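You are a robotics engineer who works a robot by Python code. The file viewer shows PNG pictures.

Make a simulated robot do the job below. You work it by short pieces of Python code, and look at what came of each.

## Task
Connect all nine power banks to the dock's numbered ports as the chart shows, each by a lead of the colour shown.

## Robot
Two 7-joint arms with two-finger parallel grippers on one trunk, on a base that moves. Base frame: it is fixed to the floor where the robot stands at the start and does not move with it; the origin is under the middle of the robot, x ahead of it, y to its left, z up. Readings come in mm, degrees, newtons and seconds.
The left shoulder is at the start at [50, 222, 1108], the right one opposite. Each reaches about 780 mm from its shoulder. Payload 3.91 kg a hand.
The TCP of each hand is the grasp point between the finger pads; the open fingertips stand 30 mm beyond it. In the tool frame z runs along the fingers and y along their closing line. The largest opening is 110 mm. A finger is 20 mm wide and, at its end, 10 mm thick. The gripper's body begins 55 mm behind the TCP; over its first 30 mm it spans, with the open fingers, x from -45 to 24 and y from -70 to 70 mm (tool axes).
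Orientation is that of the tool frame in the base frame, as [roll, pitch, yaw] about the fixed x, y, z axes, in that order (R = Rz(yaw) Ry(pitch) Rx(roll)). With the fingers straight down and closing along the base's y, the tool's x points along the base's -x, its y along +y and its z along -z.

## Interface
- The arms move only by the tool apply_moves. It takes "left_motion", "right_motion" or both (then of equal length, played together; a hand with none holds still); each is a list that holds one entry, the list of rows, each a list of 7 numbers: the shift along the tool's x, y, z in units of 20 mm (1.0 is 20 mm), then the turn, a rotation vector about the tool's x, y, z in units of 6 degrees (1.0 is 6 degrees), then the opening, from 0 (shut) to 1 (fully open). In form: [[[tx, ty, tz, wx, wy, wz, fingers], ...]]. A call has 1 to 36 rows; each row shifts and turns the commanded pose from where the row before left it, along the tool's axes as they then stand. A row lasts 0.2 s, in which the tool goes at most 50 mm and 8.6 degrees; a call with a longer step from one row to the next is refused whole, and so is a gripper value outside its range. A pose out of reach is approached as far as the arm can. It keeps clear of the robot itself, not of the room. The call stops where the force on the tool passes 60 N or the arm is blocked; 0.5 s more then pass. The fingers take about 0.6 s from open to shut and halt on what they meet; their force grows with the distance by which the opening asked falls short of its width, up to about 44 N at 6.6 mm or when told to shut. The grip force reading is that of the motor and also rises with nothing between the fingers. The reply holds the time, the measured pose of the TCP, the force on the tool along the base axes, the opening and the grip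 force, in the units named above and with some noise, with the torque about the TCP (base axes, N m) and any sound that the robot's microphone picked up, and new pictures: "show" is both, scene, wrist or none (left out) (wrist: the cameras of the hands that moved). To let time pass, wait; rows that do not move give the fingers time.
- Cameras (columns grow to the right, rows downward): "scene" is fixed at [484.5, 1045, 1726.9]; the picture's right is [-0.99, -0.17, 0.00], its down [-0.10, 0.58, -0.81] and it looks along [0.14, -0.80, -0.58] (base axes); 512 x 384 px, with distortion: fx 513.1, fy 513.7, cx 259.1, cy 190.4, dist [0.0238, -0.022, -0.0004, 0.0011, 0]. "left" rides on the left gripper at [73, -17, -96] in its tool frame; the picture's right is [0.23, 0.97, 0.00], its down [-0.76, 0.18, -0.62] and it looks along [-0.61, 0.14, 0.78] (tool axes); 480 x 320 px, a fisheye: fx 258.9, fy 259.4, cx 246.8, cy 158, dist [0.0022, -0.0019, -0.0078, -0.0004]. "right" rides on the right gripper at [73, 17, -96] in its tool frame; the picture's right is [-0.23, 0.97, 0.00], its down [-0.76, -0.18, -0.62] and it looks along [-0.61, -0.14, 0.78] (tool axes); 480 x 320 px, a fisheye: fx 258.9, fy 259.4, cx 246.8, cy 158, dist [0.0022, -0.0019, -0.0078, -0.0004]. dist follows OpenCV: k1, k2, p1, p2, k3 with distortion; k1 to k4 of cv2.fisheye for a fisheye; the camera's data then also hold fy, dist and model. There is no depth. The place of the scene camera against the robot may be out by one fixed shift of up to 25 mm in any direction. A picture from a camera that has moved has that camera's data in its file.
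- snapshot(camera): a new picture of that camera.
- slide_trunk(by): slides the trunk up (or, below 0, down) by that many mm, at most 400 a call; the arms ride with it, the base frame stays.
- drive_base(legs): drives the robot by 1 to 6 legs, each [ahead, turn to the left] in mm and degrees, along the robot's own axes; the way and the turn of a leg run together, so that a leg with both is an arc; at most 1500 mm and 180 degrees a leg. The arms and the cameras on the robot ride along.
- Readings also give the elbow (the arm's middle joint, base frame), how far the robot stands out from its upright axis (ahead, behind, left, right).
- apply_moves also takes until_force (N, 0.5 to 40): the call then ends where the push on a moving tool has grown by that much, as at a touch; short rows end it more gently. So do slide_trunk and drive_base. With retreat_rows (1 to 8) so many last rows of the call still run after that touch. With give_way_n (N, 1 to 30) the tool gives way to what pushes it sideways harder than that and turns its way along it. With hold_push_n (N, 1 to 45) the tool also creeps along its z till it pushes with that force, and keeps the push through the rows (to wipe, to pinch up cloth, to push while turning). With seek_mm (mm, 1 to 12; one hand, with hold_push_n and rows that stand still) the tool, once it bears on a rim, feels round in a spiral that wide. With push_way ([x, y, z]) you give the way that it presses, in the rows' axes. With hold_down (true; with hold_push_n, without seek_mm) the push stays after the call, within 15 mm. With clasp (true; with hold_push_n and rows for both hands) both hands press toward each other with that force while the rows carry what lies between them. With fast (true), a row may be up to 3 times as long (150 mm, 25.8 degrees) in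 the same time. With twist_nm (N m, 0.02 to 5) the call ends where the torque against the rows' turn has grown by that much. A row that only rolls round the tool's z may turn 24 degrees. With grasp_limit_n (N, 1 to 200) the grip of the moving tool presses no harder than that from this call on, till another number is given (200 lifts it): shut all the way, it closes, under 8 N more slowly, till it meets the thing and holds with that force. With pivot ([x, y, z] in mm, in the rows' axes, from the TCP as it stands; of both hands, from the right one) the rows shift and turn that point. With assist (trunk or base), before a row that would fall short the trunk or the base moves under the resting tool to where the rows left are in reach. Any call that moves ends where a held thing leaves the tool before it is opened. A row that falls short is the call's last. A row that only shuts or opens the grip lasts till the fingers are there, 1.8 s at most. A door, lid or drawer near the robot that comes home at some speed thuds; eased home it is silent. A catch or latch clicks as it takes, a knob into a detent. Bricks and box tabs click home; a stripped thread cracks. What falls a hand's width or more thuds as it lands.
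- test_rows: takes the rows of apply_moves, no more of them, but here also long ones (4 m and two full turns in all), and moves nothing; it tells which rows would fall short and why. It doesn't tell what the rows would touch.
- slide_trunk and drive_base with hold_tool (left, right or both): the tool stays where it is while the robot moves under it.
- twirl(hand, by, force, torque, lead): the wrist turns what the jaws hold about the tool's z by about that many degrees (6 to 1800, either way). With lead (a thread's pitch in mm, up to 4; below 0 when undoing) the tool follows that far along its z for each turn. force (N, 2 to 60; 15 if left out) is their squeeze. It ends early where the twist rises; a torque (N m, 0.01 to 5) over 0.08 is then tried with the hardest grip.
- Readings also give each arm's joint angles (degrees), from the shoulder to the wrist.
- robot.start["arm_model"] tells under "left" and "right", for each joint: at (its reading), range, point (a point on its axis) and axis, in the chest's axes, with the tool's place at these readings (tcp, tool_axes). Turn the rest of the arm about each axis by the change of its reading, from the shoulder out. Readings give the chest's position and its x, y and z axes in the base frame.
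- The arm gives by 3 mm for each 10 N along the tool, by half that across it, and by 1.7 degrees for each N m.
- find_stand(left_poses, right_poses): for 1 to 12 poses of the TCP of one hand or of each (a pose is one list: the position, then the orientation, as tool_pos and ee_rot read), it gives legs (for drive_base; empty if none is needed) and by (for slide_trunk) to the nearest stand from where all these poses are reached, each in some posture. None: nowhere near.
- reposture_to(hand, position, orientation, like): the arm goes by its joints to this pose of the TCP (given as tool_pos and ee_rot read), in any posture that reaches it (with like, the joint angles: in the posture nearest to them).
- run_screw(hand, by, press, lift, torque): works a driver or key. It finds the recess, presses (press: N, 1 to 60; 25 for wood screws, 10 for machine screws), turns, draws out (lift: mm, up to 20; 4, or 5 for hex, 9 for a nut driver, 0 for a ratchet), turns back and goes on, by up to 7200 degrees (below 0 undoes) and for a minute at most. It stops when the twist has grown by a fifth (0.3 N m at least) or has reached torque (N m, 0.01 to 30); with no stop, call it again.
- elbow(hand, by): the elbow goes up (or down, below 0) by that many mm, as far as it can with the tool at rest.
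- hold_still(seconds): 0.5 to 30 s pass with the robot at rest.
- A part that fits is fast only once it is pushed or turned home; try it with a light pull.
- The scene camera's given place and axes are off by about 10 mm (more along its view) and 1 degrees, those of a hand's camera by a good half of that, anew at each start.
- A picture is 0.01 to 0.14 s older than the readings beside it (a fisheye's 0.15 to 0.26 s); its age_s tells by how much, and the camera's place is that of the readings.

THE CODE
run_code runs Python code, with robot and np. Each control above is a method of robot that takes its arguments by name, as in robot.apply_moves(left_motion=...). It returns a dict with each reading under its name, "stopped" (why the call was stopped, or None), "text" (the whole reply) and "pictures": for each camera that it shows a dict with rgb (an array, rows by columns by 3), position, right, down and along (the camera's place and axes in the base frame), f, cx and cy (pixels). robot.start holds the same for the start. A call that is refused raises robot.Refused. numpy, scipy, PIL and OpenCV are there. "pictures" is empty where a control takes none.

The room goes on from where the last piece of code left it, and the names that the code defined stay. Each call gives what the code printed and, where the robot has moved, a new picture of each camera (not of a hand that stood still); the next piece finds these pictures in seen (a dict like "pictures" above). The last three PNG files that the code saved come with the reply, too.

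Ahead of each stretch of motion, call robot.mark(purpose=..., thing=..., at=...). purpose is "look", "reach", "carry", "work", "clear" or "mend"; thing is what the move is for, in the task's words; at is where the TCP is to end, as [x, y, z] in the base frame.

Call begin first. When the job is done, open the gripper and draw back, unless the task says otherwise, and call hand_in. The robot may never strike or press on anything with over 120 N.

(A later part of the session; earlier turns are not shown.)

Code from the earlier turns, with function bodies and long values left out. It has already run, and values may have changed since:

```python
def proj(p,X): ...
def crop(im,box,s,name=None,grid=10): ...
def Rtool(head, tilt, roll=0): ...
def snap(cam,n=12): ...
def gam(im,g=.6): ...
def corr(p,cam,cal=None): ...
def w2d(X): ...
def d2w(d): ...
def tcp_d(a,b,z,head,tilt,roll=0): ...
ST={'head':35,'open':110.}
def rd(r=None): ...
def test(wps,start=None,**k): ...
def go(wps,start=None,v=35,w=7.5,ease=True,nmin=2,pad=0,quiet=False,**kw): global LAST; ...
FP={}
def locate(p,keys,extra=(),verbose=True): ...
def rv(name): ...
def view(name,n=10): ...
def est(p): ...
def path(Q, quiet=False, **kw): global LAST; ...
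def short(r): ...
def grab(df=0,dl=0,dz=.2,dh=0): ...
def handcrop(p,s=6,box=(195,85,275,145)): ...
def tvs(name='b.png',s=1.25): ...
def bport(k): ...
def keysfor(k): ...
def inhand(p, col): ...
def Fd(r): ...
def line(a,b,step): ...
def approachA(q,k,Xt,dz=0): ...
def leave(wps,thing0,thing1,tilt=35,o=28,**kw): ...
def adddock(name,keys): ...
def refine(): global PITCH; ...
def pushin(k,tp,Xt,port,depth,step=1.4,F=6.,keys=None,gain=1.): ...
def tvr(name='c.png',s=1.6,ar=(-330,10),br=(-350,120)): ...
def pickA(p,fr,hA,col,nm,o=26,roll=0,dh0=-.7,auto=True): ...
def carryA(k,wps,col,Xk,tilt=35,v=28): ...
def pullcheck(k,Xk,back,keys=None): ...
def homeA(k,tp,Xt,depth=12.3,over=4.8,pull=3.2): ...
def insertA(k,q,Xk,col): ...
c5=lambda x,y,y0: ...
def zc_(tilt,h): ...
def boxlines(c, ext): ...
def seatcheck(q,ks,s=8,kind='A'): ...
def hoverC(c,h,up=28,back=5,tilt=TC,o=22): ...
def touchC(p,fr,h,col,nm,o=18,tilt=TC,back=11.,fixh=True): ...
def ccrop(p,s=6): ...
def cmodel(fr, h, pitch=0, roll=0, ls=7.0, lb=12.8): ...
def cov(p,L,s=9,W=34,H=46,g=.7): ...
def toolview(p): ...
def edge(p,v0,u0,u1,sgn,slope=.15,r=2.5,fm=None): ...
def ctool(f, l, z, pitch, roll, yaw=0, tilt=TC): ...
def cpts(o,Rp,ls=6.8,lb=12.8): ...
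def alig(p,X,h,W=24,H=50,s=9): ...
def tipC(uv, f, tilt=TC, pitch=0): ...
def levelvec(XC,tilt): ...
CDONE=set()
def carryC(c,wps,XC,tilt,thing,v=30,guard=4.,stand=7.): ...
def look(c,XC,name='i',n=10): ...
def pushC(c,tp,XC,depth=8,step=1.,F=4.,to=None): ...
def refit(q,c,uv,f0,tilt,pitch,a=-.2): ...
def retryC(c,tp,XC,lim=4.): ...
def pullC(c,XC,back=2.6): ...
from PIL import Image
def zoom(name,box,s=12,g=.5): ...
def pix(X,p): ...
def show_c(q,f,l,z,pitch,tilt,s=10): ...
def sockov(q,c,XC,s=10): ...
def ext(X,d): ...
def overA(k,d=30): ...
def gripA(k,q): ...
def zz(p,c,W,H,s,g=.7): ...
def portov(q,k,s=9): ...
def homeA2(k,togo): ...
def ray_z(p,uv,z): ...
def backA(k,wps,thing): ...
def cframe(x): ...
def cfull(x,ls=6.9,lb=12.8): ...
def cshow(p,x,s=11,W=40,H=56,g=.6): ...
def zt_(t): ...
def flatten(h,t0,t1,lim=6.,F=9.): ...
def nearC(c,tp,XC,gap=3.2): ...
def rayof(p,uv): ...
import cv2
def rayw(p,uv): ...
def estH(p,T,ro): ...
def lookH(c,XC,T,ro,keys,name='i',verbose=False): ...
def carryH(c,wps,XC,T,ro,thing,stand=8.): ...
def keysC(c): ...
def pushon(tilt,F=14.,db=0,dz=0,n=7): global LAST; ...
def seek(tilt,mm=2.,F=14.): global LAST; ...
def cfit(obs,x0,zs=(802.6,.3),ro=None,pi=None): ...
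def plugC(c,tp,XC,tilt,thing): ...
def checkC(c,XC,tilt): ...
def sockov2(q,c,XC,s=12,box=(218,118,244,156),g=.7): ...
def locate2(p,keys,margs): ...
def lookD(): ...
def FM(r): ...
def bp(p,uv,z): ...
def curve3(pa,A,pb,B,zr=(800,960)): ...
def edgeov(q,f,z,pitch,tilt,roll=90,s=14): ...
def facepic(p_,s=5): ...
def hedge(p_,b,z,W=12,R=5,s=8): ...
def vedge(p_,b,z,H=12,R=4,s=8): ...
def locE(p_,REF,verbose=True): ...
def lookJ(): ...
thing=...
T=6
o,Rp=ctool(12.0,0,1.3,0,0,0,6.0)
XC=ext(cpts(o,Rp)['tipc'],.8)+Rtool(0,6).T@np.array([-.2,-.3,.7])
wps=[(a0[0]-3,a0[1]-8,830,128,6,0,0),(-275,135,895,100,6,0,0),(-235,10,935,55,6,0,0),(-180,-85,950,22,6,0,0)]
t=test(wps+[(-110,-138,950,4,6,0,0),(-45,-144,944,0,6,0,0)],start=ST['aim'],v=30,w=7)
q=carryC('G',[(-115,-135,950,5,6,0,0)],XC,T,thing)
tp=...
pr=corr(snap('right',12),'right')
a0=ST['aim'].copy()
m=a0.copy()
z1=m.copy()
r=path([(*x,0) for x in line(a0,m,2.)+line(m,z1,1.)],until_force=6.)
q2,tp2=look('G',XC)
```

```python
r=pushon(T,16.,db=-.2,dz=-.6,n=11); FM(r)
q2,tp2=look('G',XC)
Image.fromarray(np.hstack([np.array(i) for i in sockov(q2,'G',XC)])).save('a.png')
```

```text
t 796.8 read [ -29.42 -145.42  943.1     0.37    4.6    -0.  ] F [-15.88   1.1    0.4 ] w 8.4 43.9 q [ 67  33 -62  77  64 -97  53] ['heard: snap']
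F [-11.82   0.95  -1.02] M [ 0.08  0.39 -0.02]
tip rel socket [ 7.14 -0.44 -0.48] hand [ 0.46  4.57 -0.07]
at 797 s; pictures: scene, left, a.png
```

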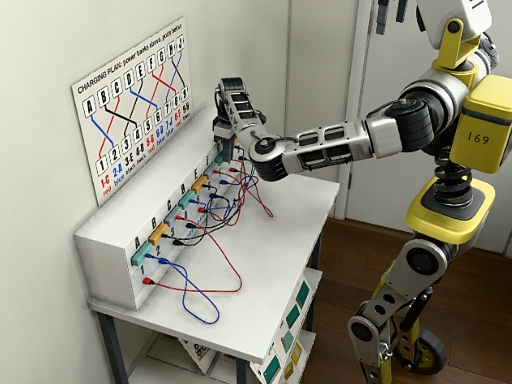

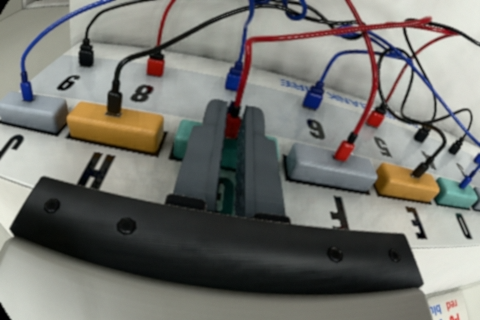

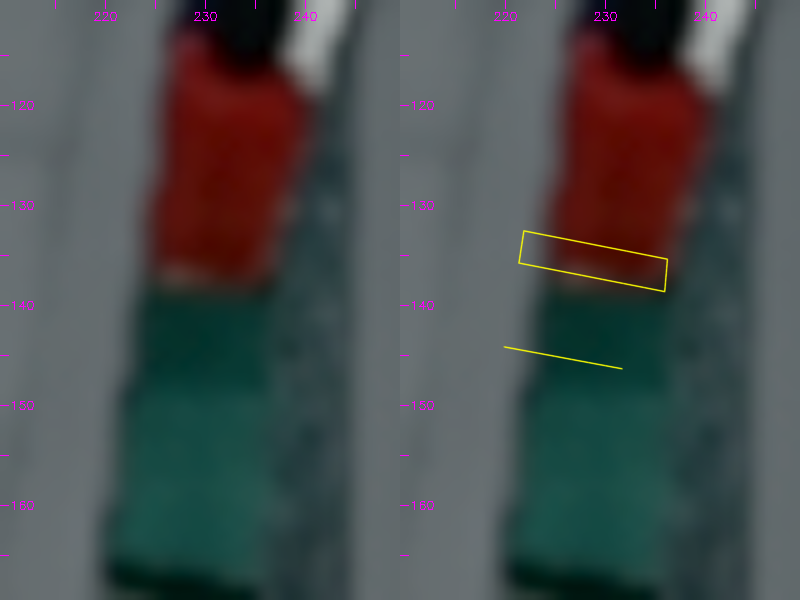

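```python
a0=ST['aim'].copy(); z1=a0.copy(); z1[:3]+=[-7.7,.4,0]
r=path([(*x,0) for x in line(a0,z1,2.2)+[z1]]); FM(r)
if Fd(r)[0]<2.2:
    z1=z1.copy(); z1[0]-=(3.8-Fd(r)[0])/2.8; r=path([(*z1,0),(*z1,0)]); FM(r)
q2,tp2=look('G',XC,'j',20)
Image.fromarray(np.vstack([np.hstack([np.array(i) for i in seatcheck(q2,'JHFE',s=7,kind='C')]),np.hstack([np.array(i) for i in seatcheck(q2,[9,8,6,5],s=7,kind='A')])])).save('a.png')
Image.fromarray(gam(q2['rgb'],.8)[:220]).resize((1680,770),Image.LANCZOS).save('b.png')
```

```text
t 797.9 read [ -29.36 -145.41  942.85    0.57    5.7     0.  ] F [ 1.38 -2.16 -3.8 ] w 8.4 44.2 q [ 66  34 -61  79  63 -97  54] []
F [ 1.38 -2.16 -3.8 ] M [-0.06  0.02 -0.04]
t 798.4 read [ -29.36 -145.47  942.85    0.56    5.7    -0.1 ] F [ 1.12 -1.4  -2.9 ] w 8.4 44.6 q [ 66  34 -61  79  63 -96  54] []
F [ 1.12 -1.4  -2.9 ] M [-0.06  0.03 -0.01]
tip rel socket [ 7.22 -0.45 -0.35] hand [ 0.64  5.67 -0.15]
at 798 s; pictures: scene, a.png, b.png
```

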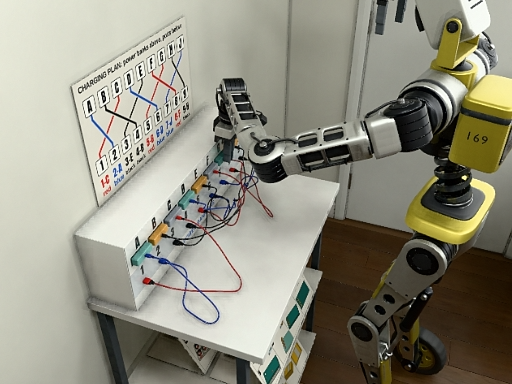

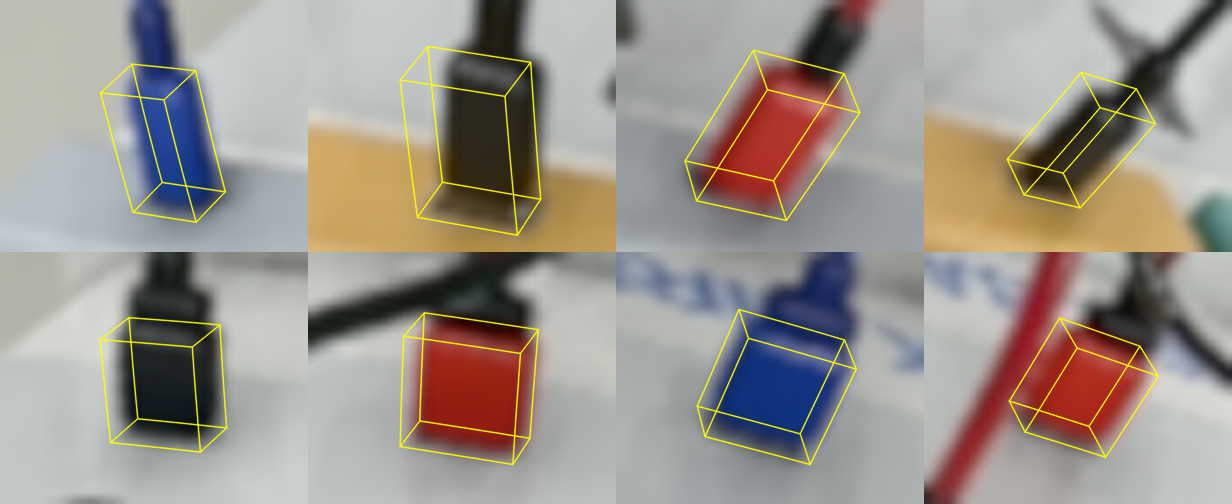

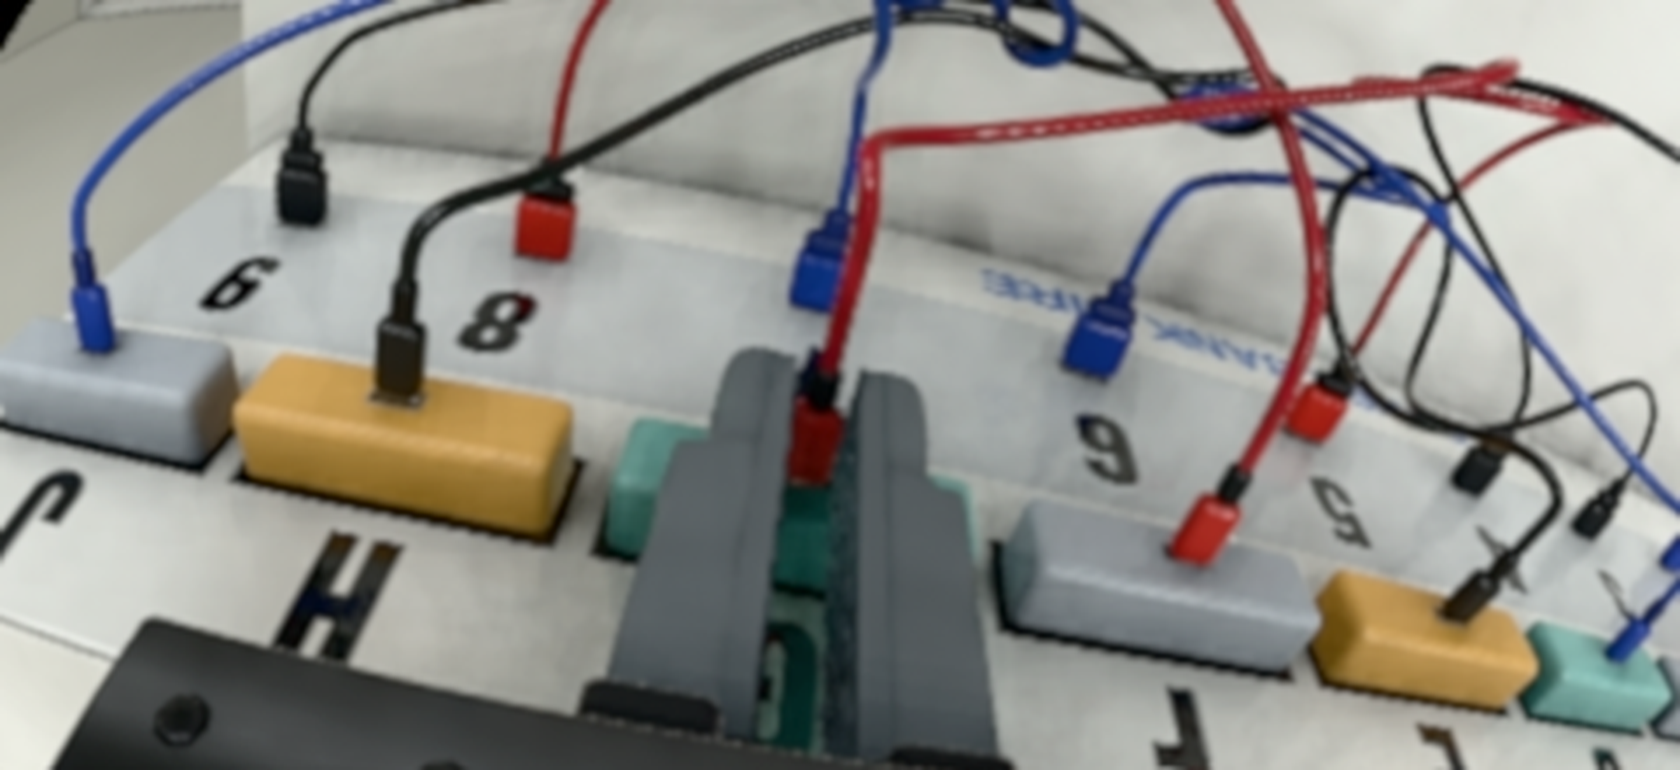

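```python
q3=locate(view('k',40),keysC('G'),verbose=False)
def big(q_,c,s=20):
    X=FP['c'+c]; cc=proj(q_,d2w(X-[7,0,0]))[0]; x0=int(np.clip(cc[0]-15,0,450));y0=int(cc[1]-20); box=(x0,y0,x0+30,y0+36)
    im=np.array(crop(gam(q_['rgb'],.65),box,s,grid=5))
    for g_,col in [(0,(0,255,0)),(12.8,(255,255,0))]:
        for y_ in (-4,4):
            u=proj(q_,d2w(X+[-g_,y_,2.5]))[0]; cv2.circle(im,(int((u[0]-x0+.5)*s),int((u[1]-y0+.5)*s)),4,col,-1)
    return im
print(FP['cH'])
Image.fromarray(np.hstack([big(q3,'H'),big(q3,'F')])).save('a.png')
Image.fromarray(np.hstack([big(q3,'J'),big(q3,'E')])).save('b.png')
qe=locate(rv('sF'),keysC('F'),verbose=False); Image.fromarray(np.hstack([big(qe,'H'),big(qe,'E')])).save('c.png')
```

```text
[ -16.4  -216.06  944.4 ]
at 798 s; pictures: a.png, b.png, c.png
```

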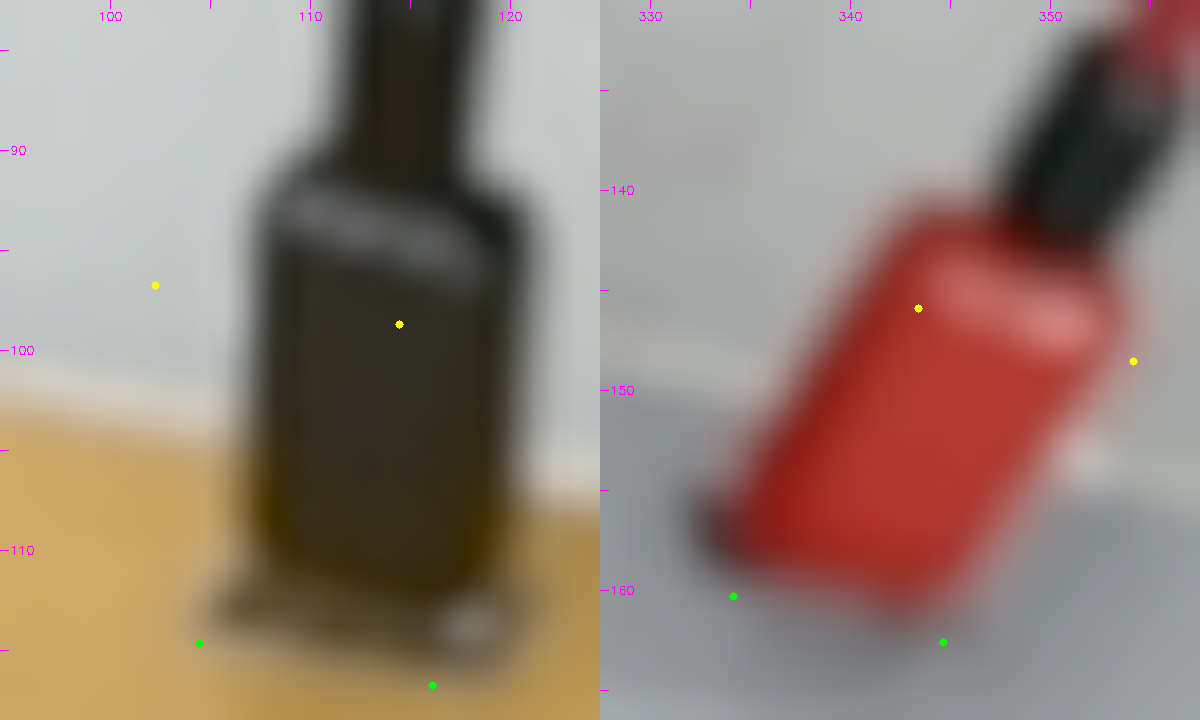

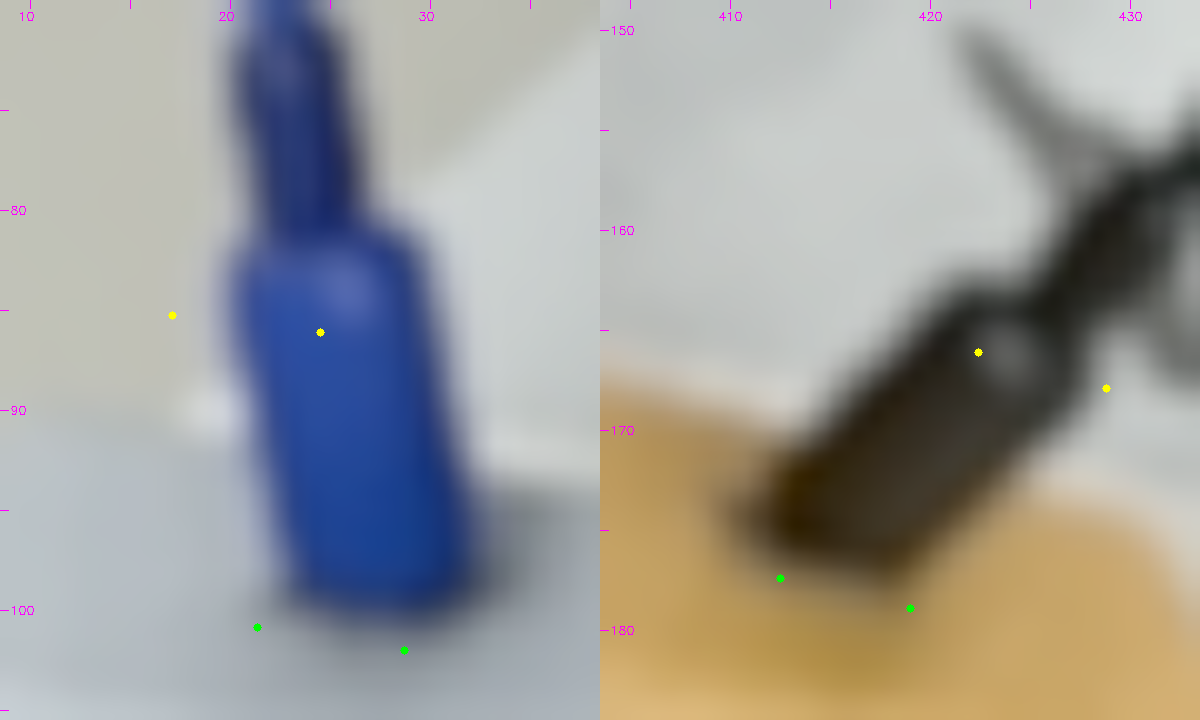

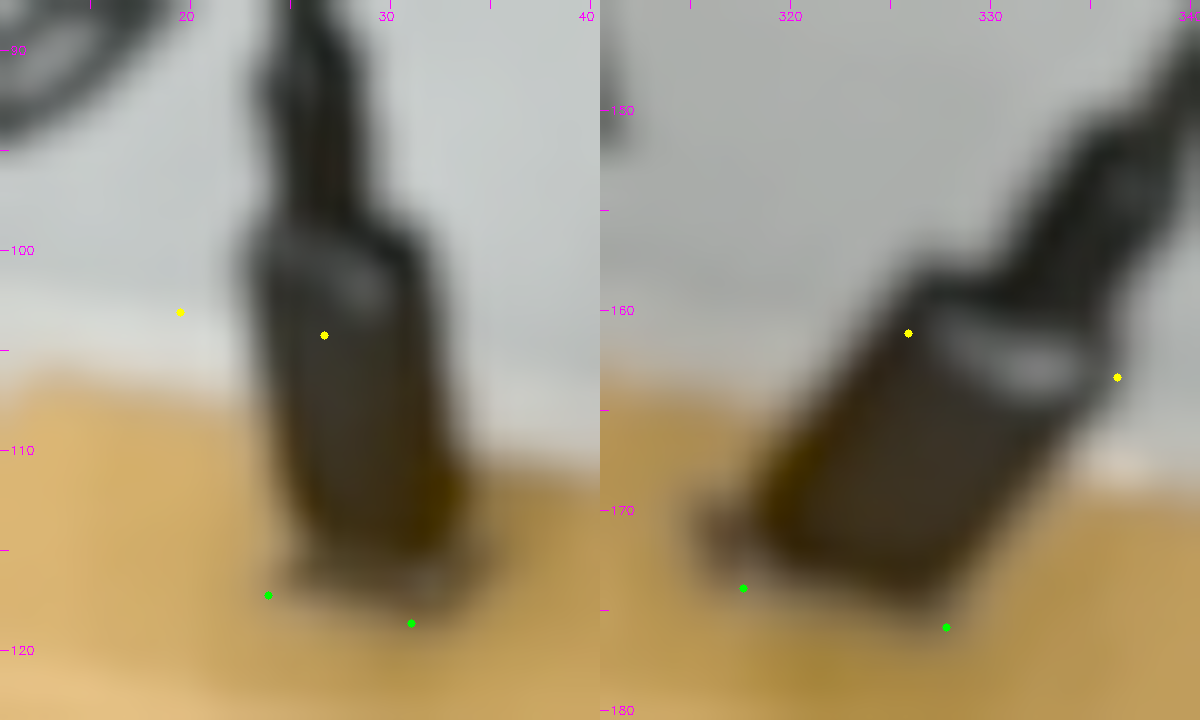

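```python
z1=ST['aim'].copy(); z1[:3]+=[-1.2,-.3,-.6]
r=path([(*z1,0),(*z1,0)]); FM(r); q2,tp2=look('G',XC,'j'); Fp=Fd(r); eG=est(q2); print(eG)
if tp2[0]>6.2:
    CDONE.add('G')
    a0=ST['aim'].copy(); a0[:3]+=Fp/np.array([2.8,3,3.5])
    d=a0[:3]-eG[:3]     # aim minus true place
    tgt_=np.array([-30.3,-215.2,942.6])+d; print(a0,tgt_)
    wps=[(a0[0]-2.5,a0[1],a0[2]+17,0,6,0,20),(a0[0]-3.5,(a0[1]+tgt_[1])/2,a0[2]+24,0,6,0,20),(tgt_[0]-2,tgt_[1],tgt_[2]+15,0,6,0,20)]
    t=test(wps,start=a0,v=18)
    if 'every row' in t['text']:
        robot.mark(purpose='clear',thing=thing,at=tcp_d(*wps[0][:6])[0].round().tolist())
        path([(*a0,14),(*a0,20)],quiet=True)
        thing='black lead of port 9'
        robot.mark(purpose='mend',thing=thing+': its small plug has crept out of bank H',at=tcp_d(*tgt_,0,6)[0].round().tolist())
        r=go(wps,start=ST['aim'],v=18,pad=1,quiet=True); short(r)
        q=locate(view('mH',16),keysC('H')); print(est(q))
        Image.fromarray(np.hstack([big(q,'H'),big(q,'G')])).save('a.png')
```

```text
t 798.9 read [ -28.98 -146.02  942.76    0.76    6.     -0.1 ] F [ 3.92 -1.11 -2.4 ] w 8.4 44.2 q [ 66  34 -61  80  63 -96  54] []
F [ 3.92 -1.11 -2.4 ] M [-0.   -0.09 -0.01]
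tip rel socket [ 7.06 -0.59 -0.4 ] hand [ 0.74  5.91 -0.07]
[ -28.19 -144.24  942.52    0.74    5.91   -0.07]
[ -37.79 -145.69  941.81    0.      6.      0.  ] [ -39.9  -216.65  941.89]
7 rows every row is in reach
t 801.5 read [ -33.84 -216.73  957.76    0.87    5.9     0.  ] F [ 0.22 -0.06 -0.9 ] w 20.0 0.0 q [ 70  22 -62  72  60 -99  58] []
locate ['n6', 'lF', 'n7', 'lG', 'n9', 'lJ'] dp [ 1.23  2.14 -0.64] [-0.05  0.19  0.11] res [ 0.94  0.19 -1.21 -2.02  0.81  0.04 -0.27 -0.04  0.15 -0.53 -0.24  1.84]
[ -32.35 -215.56  957.14    0.95    5.75   -0.05]
at 802 s; pictures: scene, left, a.png
```

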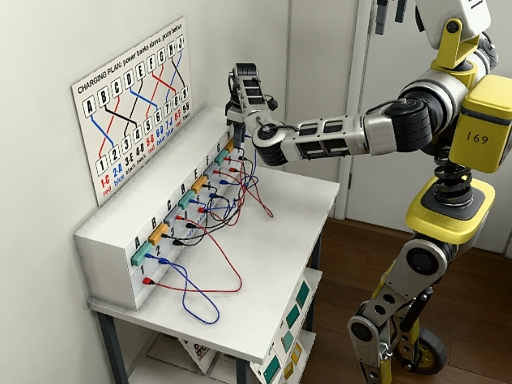

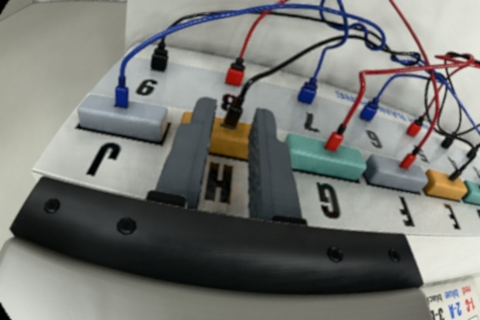

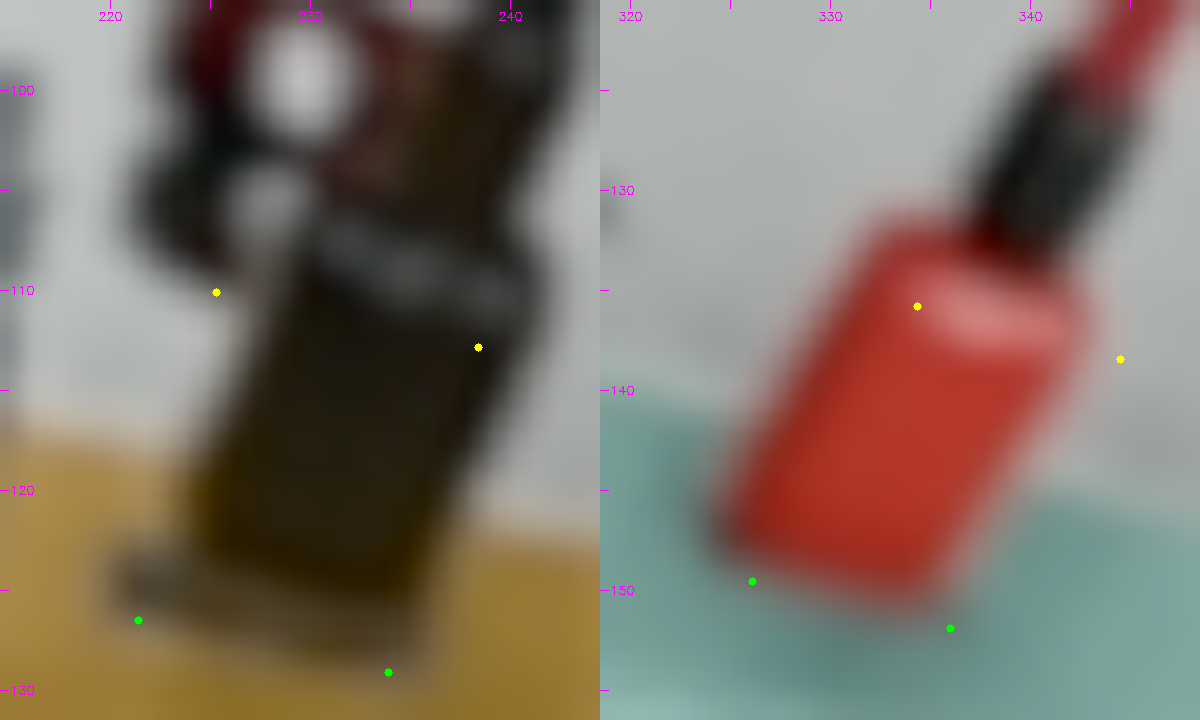

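```python
a0=ST['aim'].copy(); m=a0.copy(); m[:3]+=[1.4,0,-14.8]; m[3]-=.6
robot.mark(purpose='mend',thing=thing+': press its small plug home in bank H',at=tcp_d(-28,-216,942.5,0,6)[0].round().tolist())
L_=line(a0,m,4.)
r=path([(*x,20-4*(i+1)/len(L_)) for i,x in enumerate(L_)],until_force=5.)
if not r['stopped']:
    r=path([(*m,12.5),(*m,0),(*m,0)]); FM(r); Fp=Fd(r)
    q=locate(view('mH2',12),['n6','n7','n9','lJ'],verbose=False); e0=est(q); print(e0); im0=big(q,'H',16)
    r=pushon(6,17.,db=float(np.clip(Fp[1]*.3,-1,1)),dz=float(np.clip(Fp[2]*.25,-1,1)),n=10); FM(r)
    q=locate(view('mH3',12),['n6','n7','n9','lJ'],verbose=False); e1=est(q); print(e1,e1-e0)
    Image.fromarray(np.hstack([im0,big(q,'H',16)])).save('a.png')
```

```text
t 803.0 read [ -31.65 -215.89  942.56    0.19    5.9     0.2 ] F [ 0.47 -1.23 -0.8 ] w 16.1 0.1 q [ 68  22 -63  71  60 -97  57] []
t 804.0 read [ -31.61 -216.14  943.46    0.18    5.9     0.1 ] F [-0.06 -1.65  0.3 ] w 8.2 43.9 q [ 68  22 -63  71  60 -97  57] []
F [ 0.28 -0.73  0.08] M [-0.01  0.02 -0.02]
[ -31.67 -215.53  942.59    0.29    5.88    0.04]
t 806.4 read [ -31.37 -217.41  942.29    0.1     4.4     0.4 ] F [-17.52   2.08   0.3 ] w 8.2 43.9 q [ 69  21 -63  68  60 -97  55] []
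F [-15.23   1.68   1.31] M [0.07 0.41 0.07]
[ -29.98 -215.81  942.99    0.12    4.43    0.32] [ 1.68 -0.29  0.4  -0.17 -1.45  0.27]
at 806 s; pictures: scene, left, a.png
```

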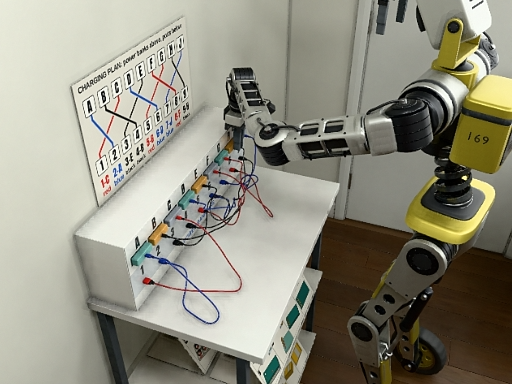

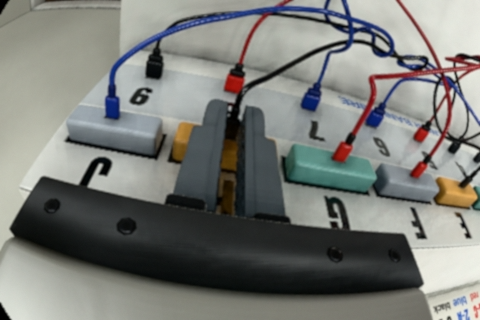

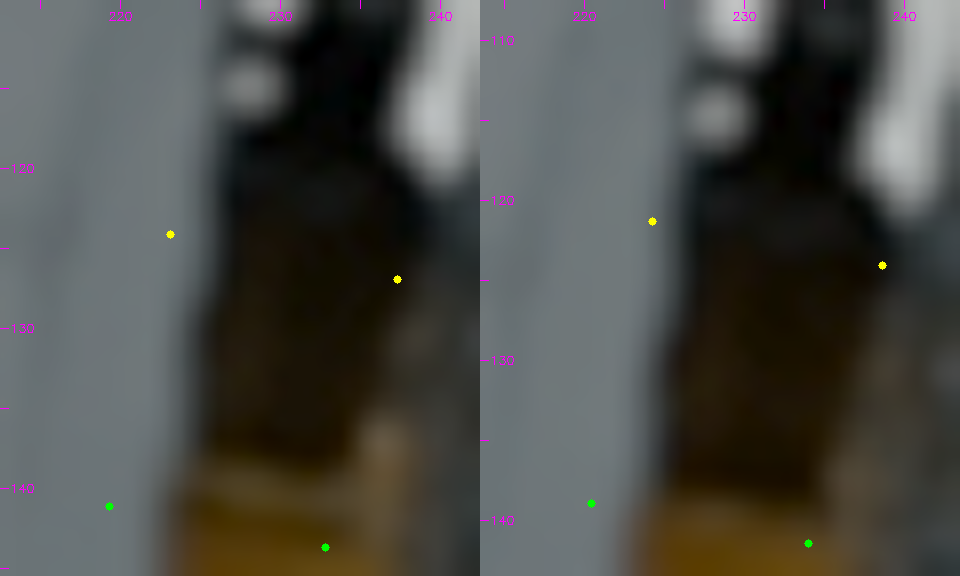

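```python
a0=ST['aim'].copy(); z1=a0.copy(); z1[:3]+=[-8.3,.2,-.6]
r=path([(*x,0) for x in line(a0,z1,2.2)+[z1]]); FM(r)
if Fd(r)[0]<2.:
    z1=z1.copy(); z1[0]-=(3.8-Fd(r)[0])/2.8; r=path([(*z1,0),(*z1,0)]); FM(r)
q=locate(view('mH4',12),['n6','n7','n9','lJ'],verbose=False); e2=est(q); print(e2,e2-e1); Fp=Fd(r)
ST['aim']=np.r_[rd()[:3]-Fp/np.array([2.8,3,3.5]),0,6,0]; a0=ST['aim'].copy(); a0[:3]+=Fp/np.array([2.8,3,3.5])
wps=[(a0[0]-4,a0[1],a0[2]+30,0,6,0,20),(-46,-150,995,0,6,0,20),(-52,60,992,0,6,0,20),(-52,180,982,0,6,0,20)]
t=test(wps,start=a0,v=38)
if 'every row' in t['text'] and abs(e2[0]-e1[0])<1:
    robot.mark(purpose='clear',thing=thing,at=tcp_d(*wps[0][:6])[0].round().tolist())
    path([(*a0,14),(*a0,20)],quiet=True)
    robot.mark(purpose='look',thing='the plugs in banks A to D and ports 1 to 4',at=tcp_d(*wps[-1][:6])[0].round().tolist())
    r=go(wps,start=ST['aim'],v=38,pad=1,quiet=True); short(r)
    q=locate(view('eL',40),['n1','n2','n3','n4','n5','lA','lD'])
    Image.fromarray(np.vstack([np.hstack([big(q,c,14) for c in 'DC']),np.hstack([big(q,c,14) for c in 'BA'])])).save('a.png')
    Image.fromarray(np.hstack([np.array(i) for i in seatcheck(q,[4,3,2,1],s=8,kind='A')])).save('b.png')
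    Image.fromarray(gam(q['rgb'],.8)[:220]).resize((1680,770),Image.LANCZOS).save('c.png')
```

```text
t 807.5 read [ -30.8  -218.29  942.84    0.08    5.6     0.1 ] F [-0.63  0.07 -0.4 ] w 8.2 43.9 q [ 68  22 -63  70  60 -97  56] []
F [-0.63  0.07 -0.4 ] M [-0.05  0.05  0.  ]
t 808.0 read [ -30.81 -218.29  942.76    0.07    6.     -0.  ] F [ 5.39 -1.3   0.1 ] w 8.2 43.9 q [ 68  22 -63  71  59 -97  57] []
F [ 5.39 -1.3   0.1 ] M [-0.04 -0.11 -0.02]
[ -30.2  -215.63  942.53    0.09    5.95   -0.04] [-0.21  0.18 -0.46 -0.03  1.52 -0.36]
13 rows every row is in reach
t 811.6 read [-53.58 182.47 981.64   0.07   5.5    0.  ] F [ 0.05 -0.71 -0.5 ] w 20.1 0.0 q [ 53  76 -46  82  79 -90  17] []
locate ['n1', 'n4', 'n5', 'lA', 'lD'] dp [0.15 1.13 0.07] [-0.13 -0.02  0.19] res [ 0.19  0.13  0.    0.13 -0.03  0.14 -0.01 -0.54 -0.1   0.12]
at 812 s; pictures: scene, left, a.png, b.png, c.png
```

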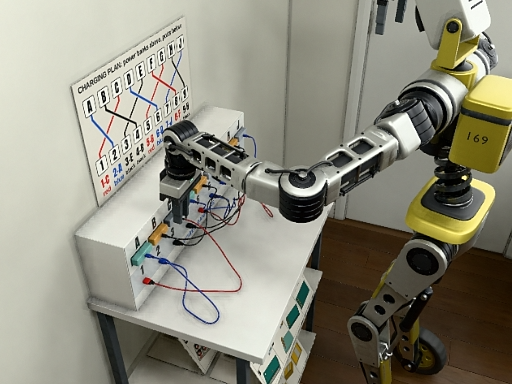

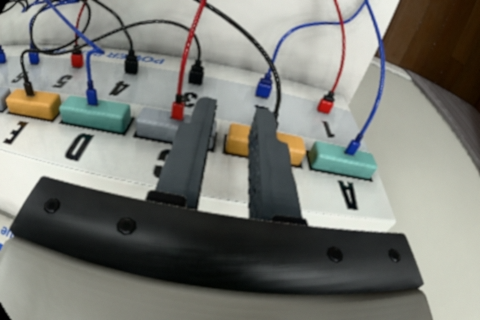

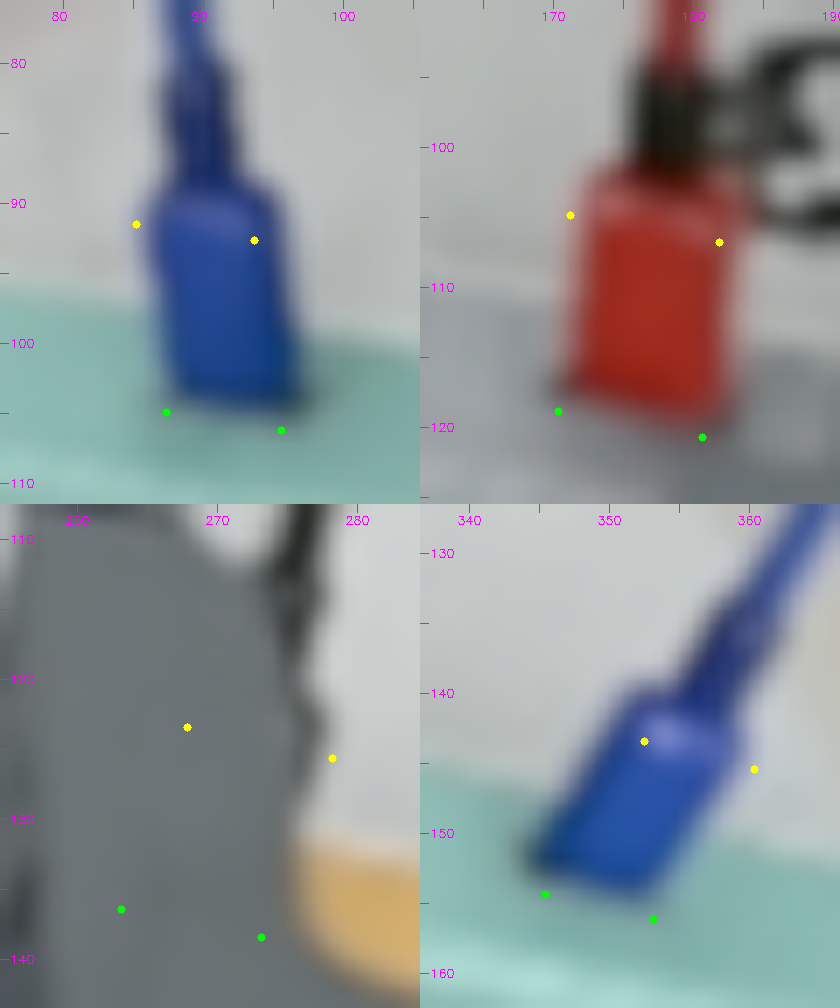

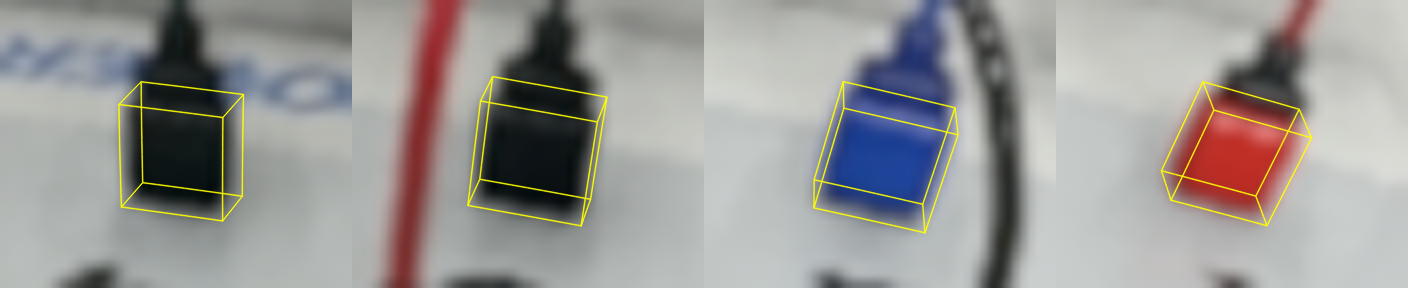

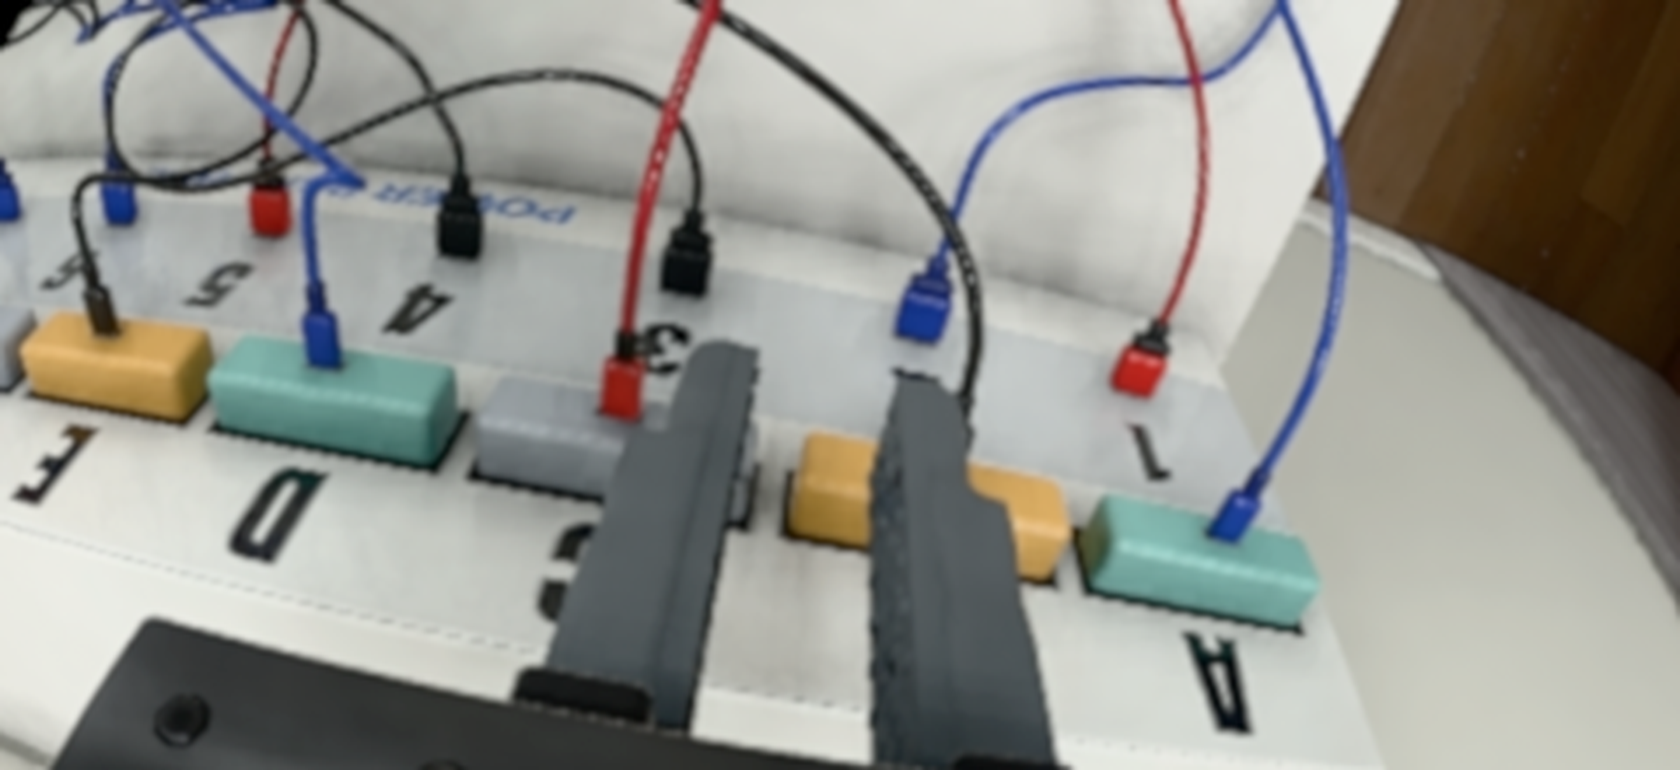

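```python
robot.mark(purpose='clear',thing='the dock and its leads',at=tcp_d(-200,230,1040,0,6)[0].round().tolist())
a0=ST['aim'].copy()
r=go([(a0[0]-14,a0[1]+10,a0[2]+6,0,6,0,110)],start=a0,v=6,pad=1,quiet=True); short(r)
q=locate(view('eL2',40),['n1','n2','n3','n4','n5','lA','lB','lD'])
Image.fromarray(np.hstack([big(q,c,14) for c in 'EBA'])).save('a.png')
Image.fromarray(gam(q['rgb'],.8)[:220]).resize((1680,770),Image.LANCZOS).save('c.png')
```

```text
t 812.8 read [-65.9  191.61 987.65  -0.02   5.8    0.1 ] F [-0.31  0.04  0.2 ] w 109.4 0.1 q [ 51  80 -46  84  81 -90  17] []
locate ['n1', 'n5', 'lB'] dp [-0.65  1.1  -0.  ] [-0.01 -0.01  0.12] res [ 0.32  0.01 -0.03  0.28 -0.14 -0.2 ]
at 813 s; pictures: scene, left, a.png, c.png
```

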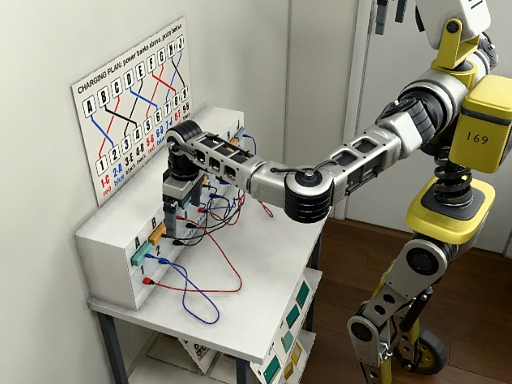

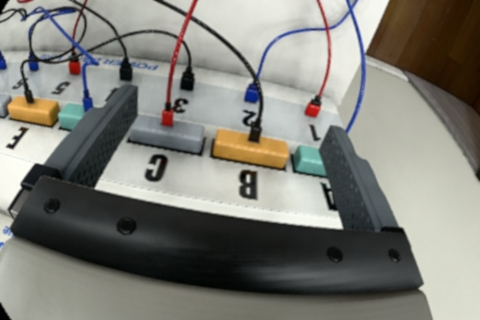

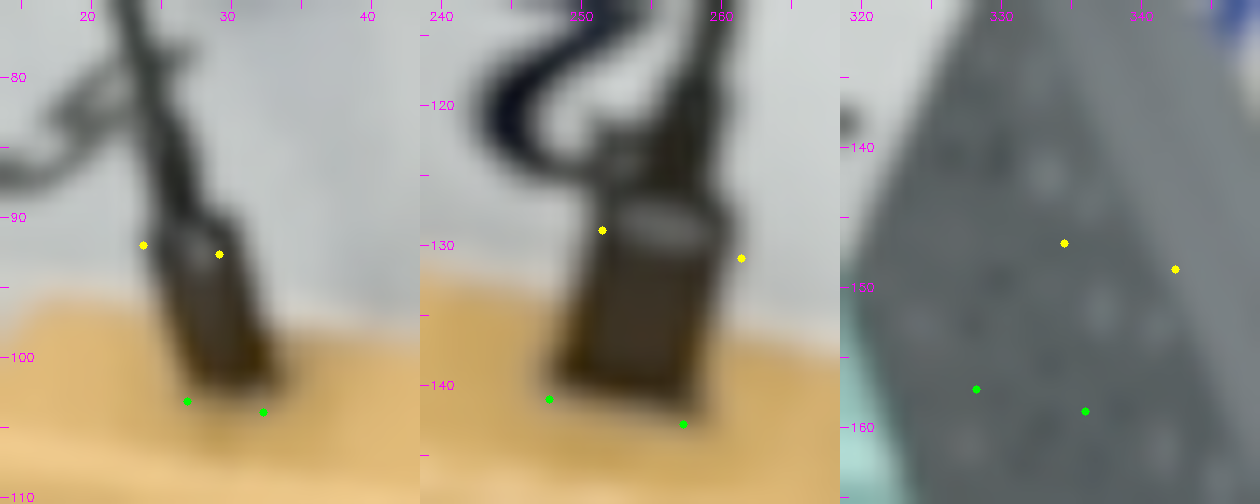

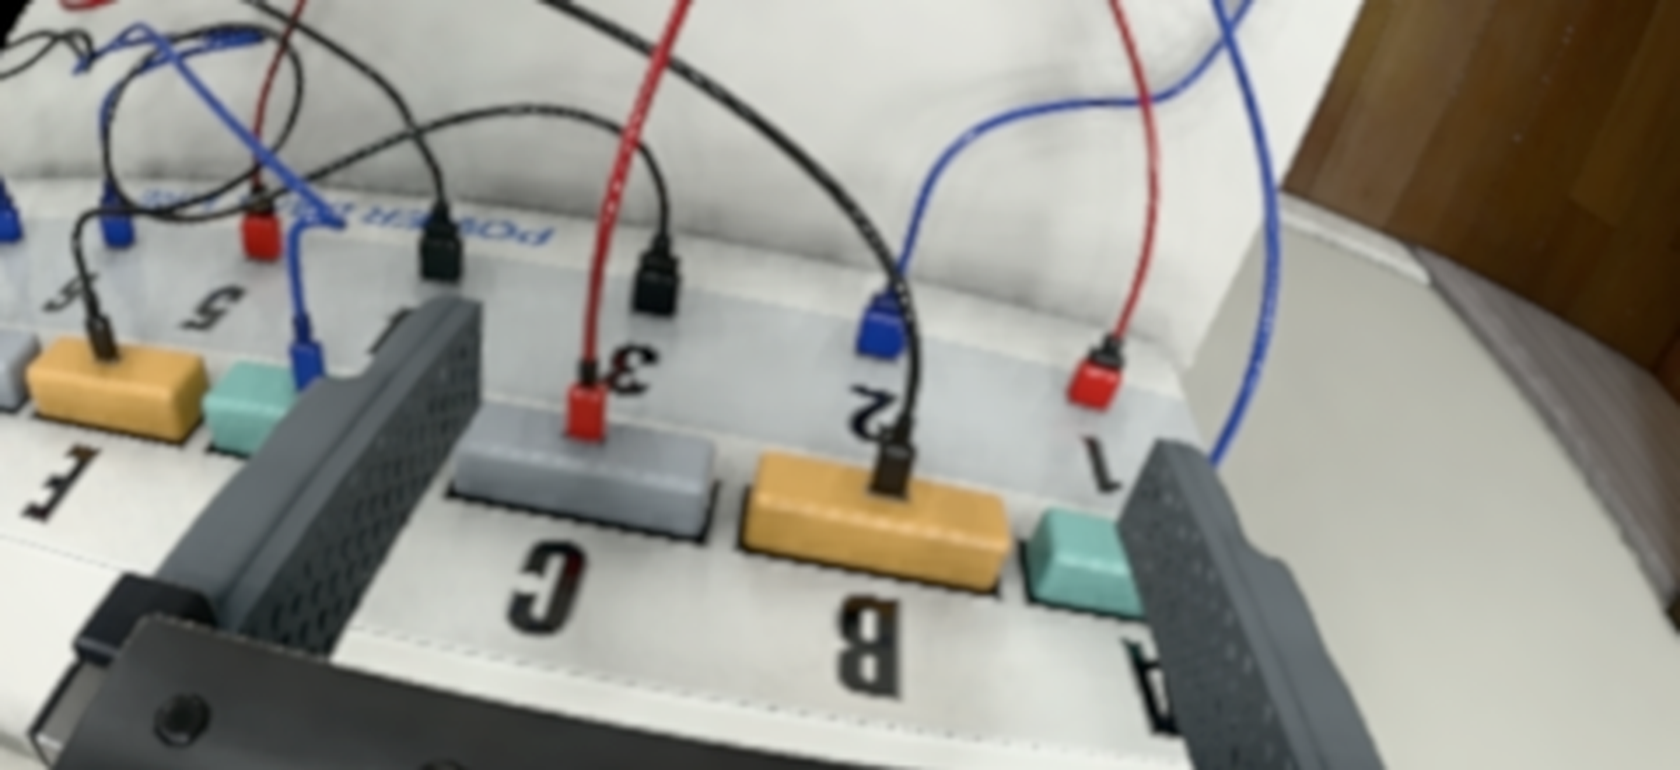

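```python
wps=[(-210,270,1060,0,10,0,110)]
t=test(wps,start=ST['aim'],v=35)
if 'every row' in t['text']:
    robot.mark(purpose='clear',thing='the dock and its leads',at=tcp_d(*wps[0][:6])[0].round().tolist())
    r=go(wps,start=ST['aim'],v=35,pad=1,quiet=True); short(r)
qh=locate(rv('mH4'),['n6','n7','n9','lJ'],verbose=False)
Image.fromarray(np.vstack([np.hstack([np.array(i) for i in seatcheck(qh,[9,8,7,6],s=7,kind='A')]),np.hstack([np.array(i) for i in seatcheck(qh,'JGFE',s=7,kind='C')])])).save('a.png')
ps=corr(snap('scene',30),'scene'); Image.fromarray(zz(ps,(200,225),180,230,5)).save('b.png')
Image.fromarray(zz(ps,(130,108),130,200,6)).save('c.png')
```

```text
7 rows every row is in reach
t 814.8 read [-209.91  271.7  1059.92    0.07    9.6    -0.  ] F [0.66 0.24 0.1 ] w 109.4 0.1 q [ 55 120 -60 106 105 -74   5] []
at 815 s; pictures: scene, left, a.png, b.png, c.png
```

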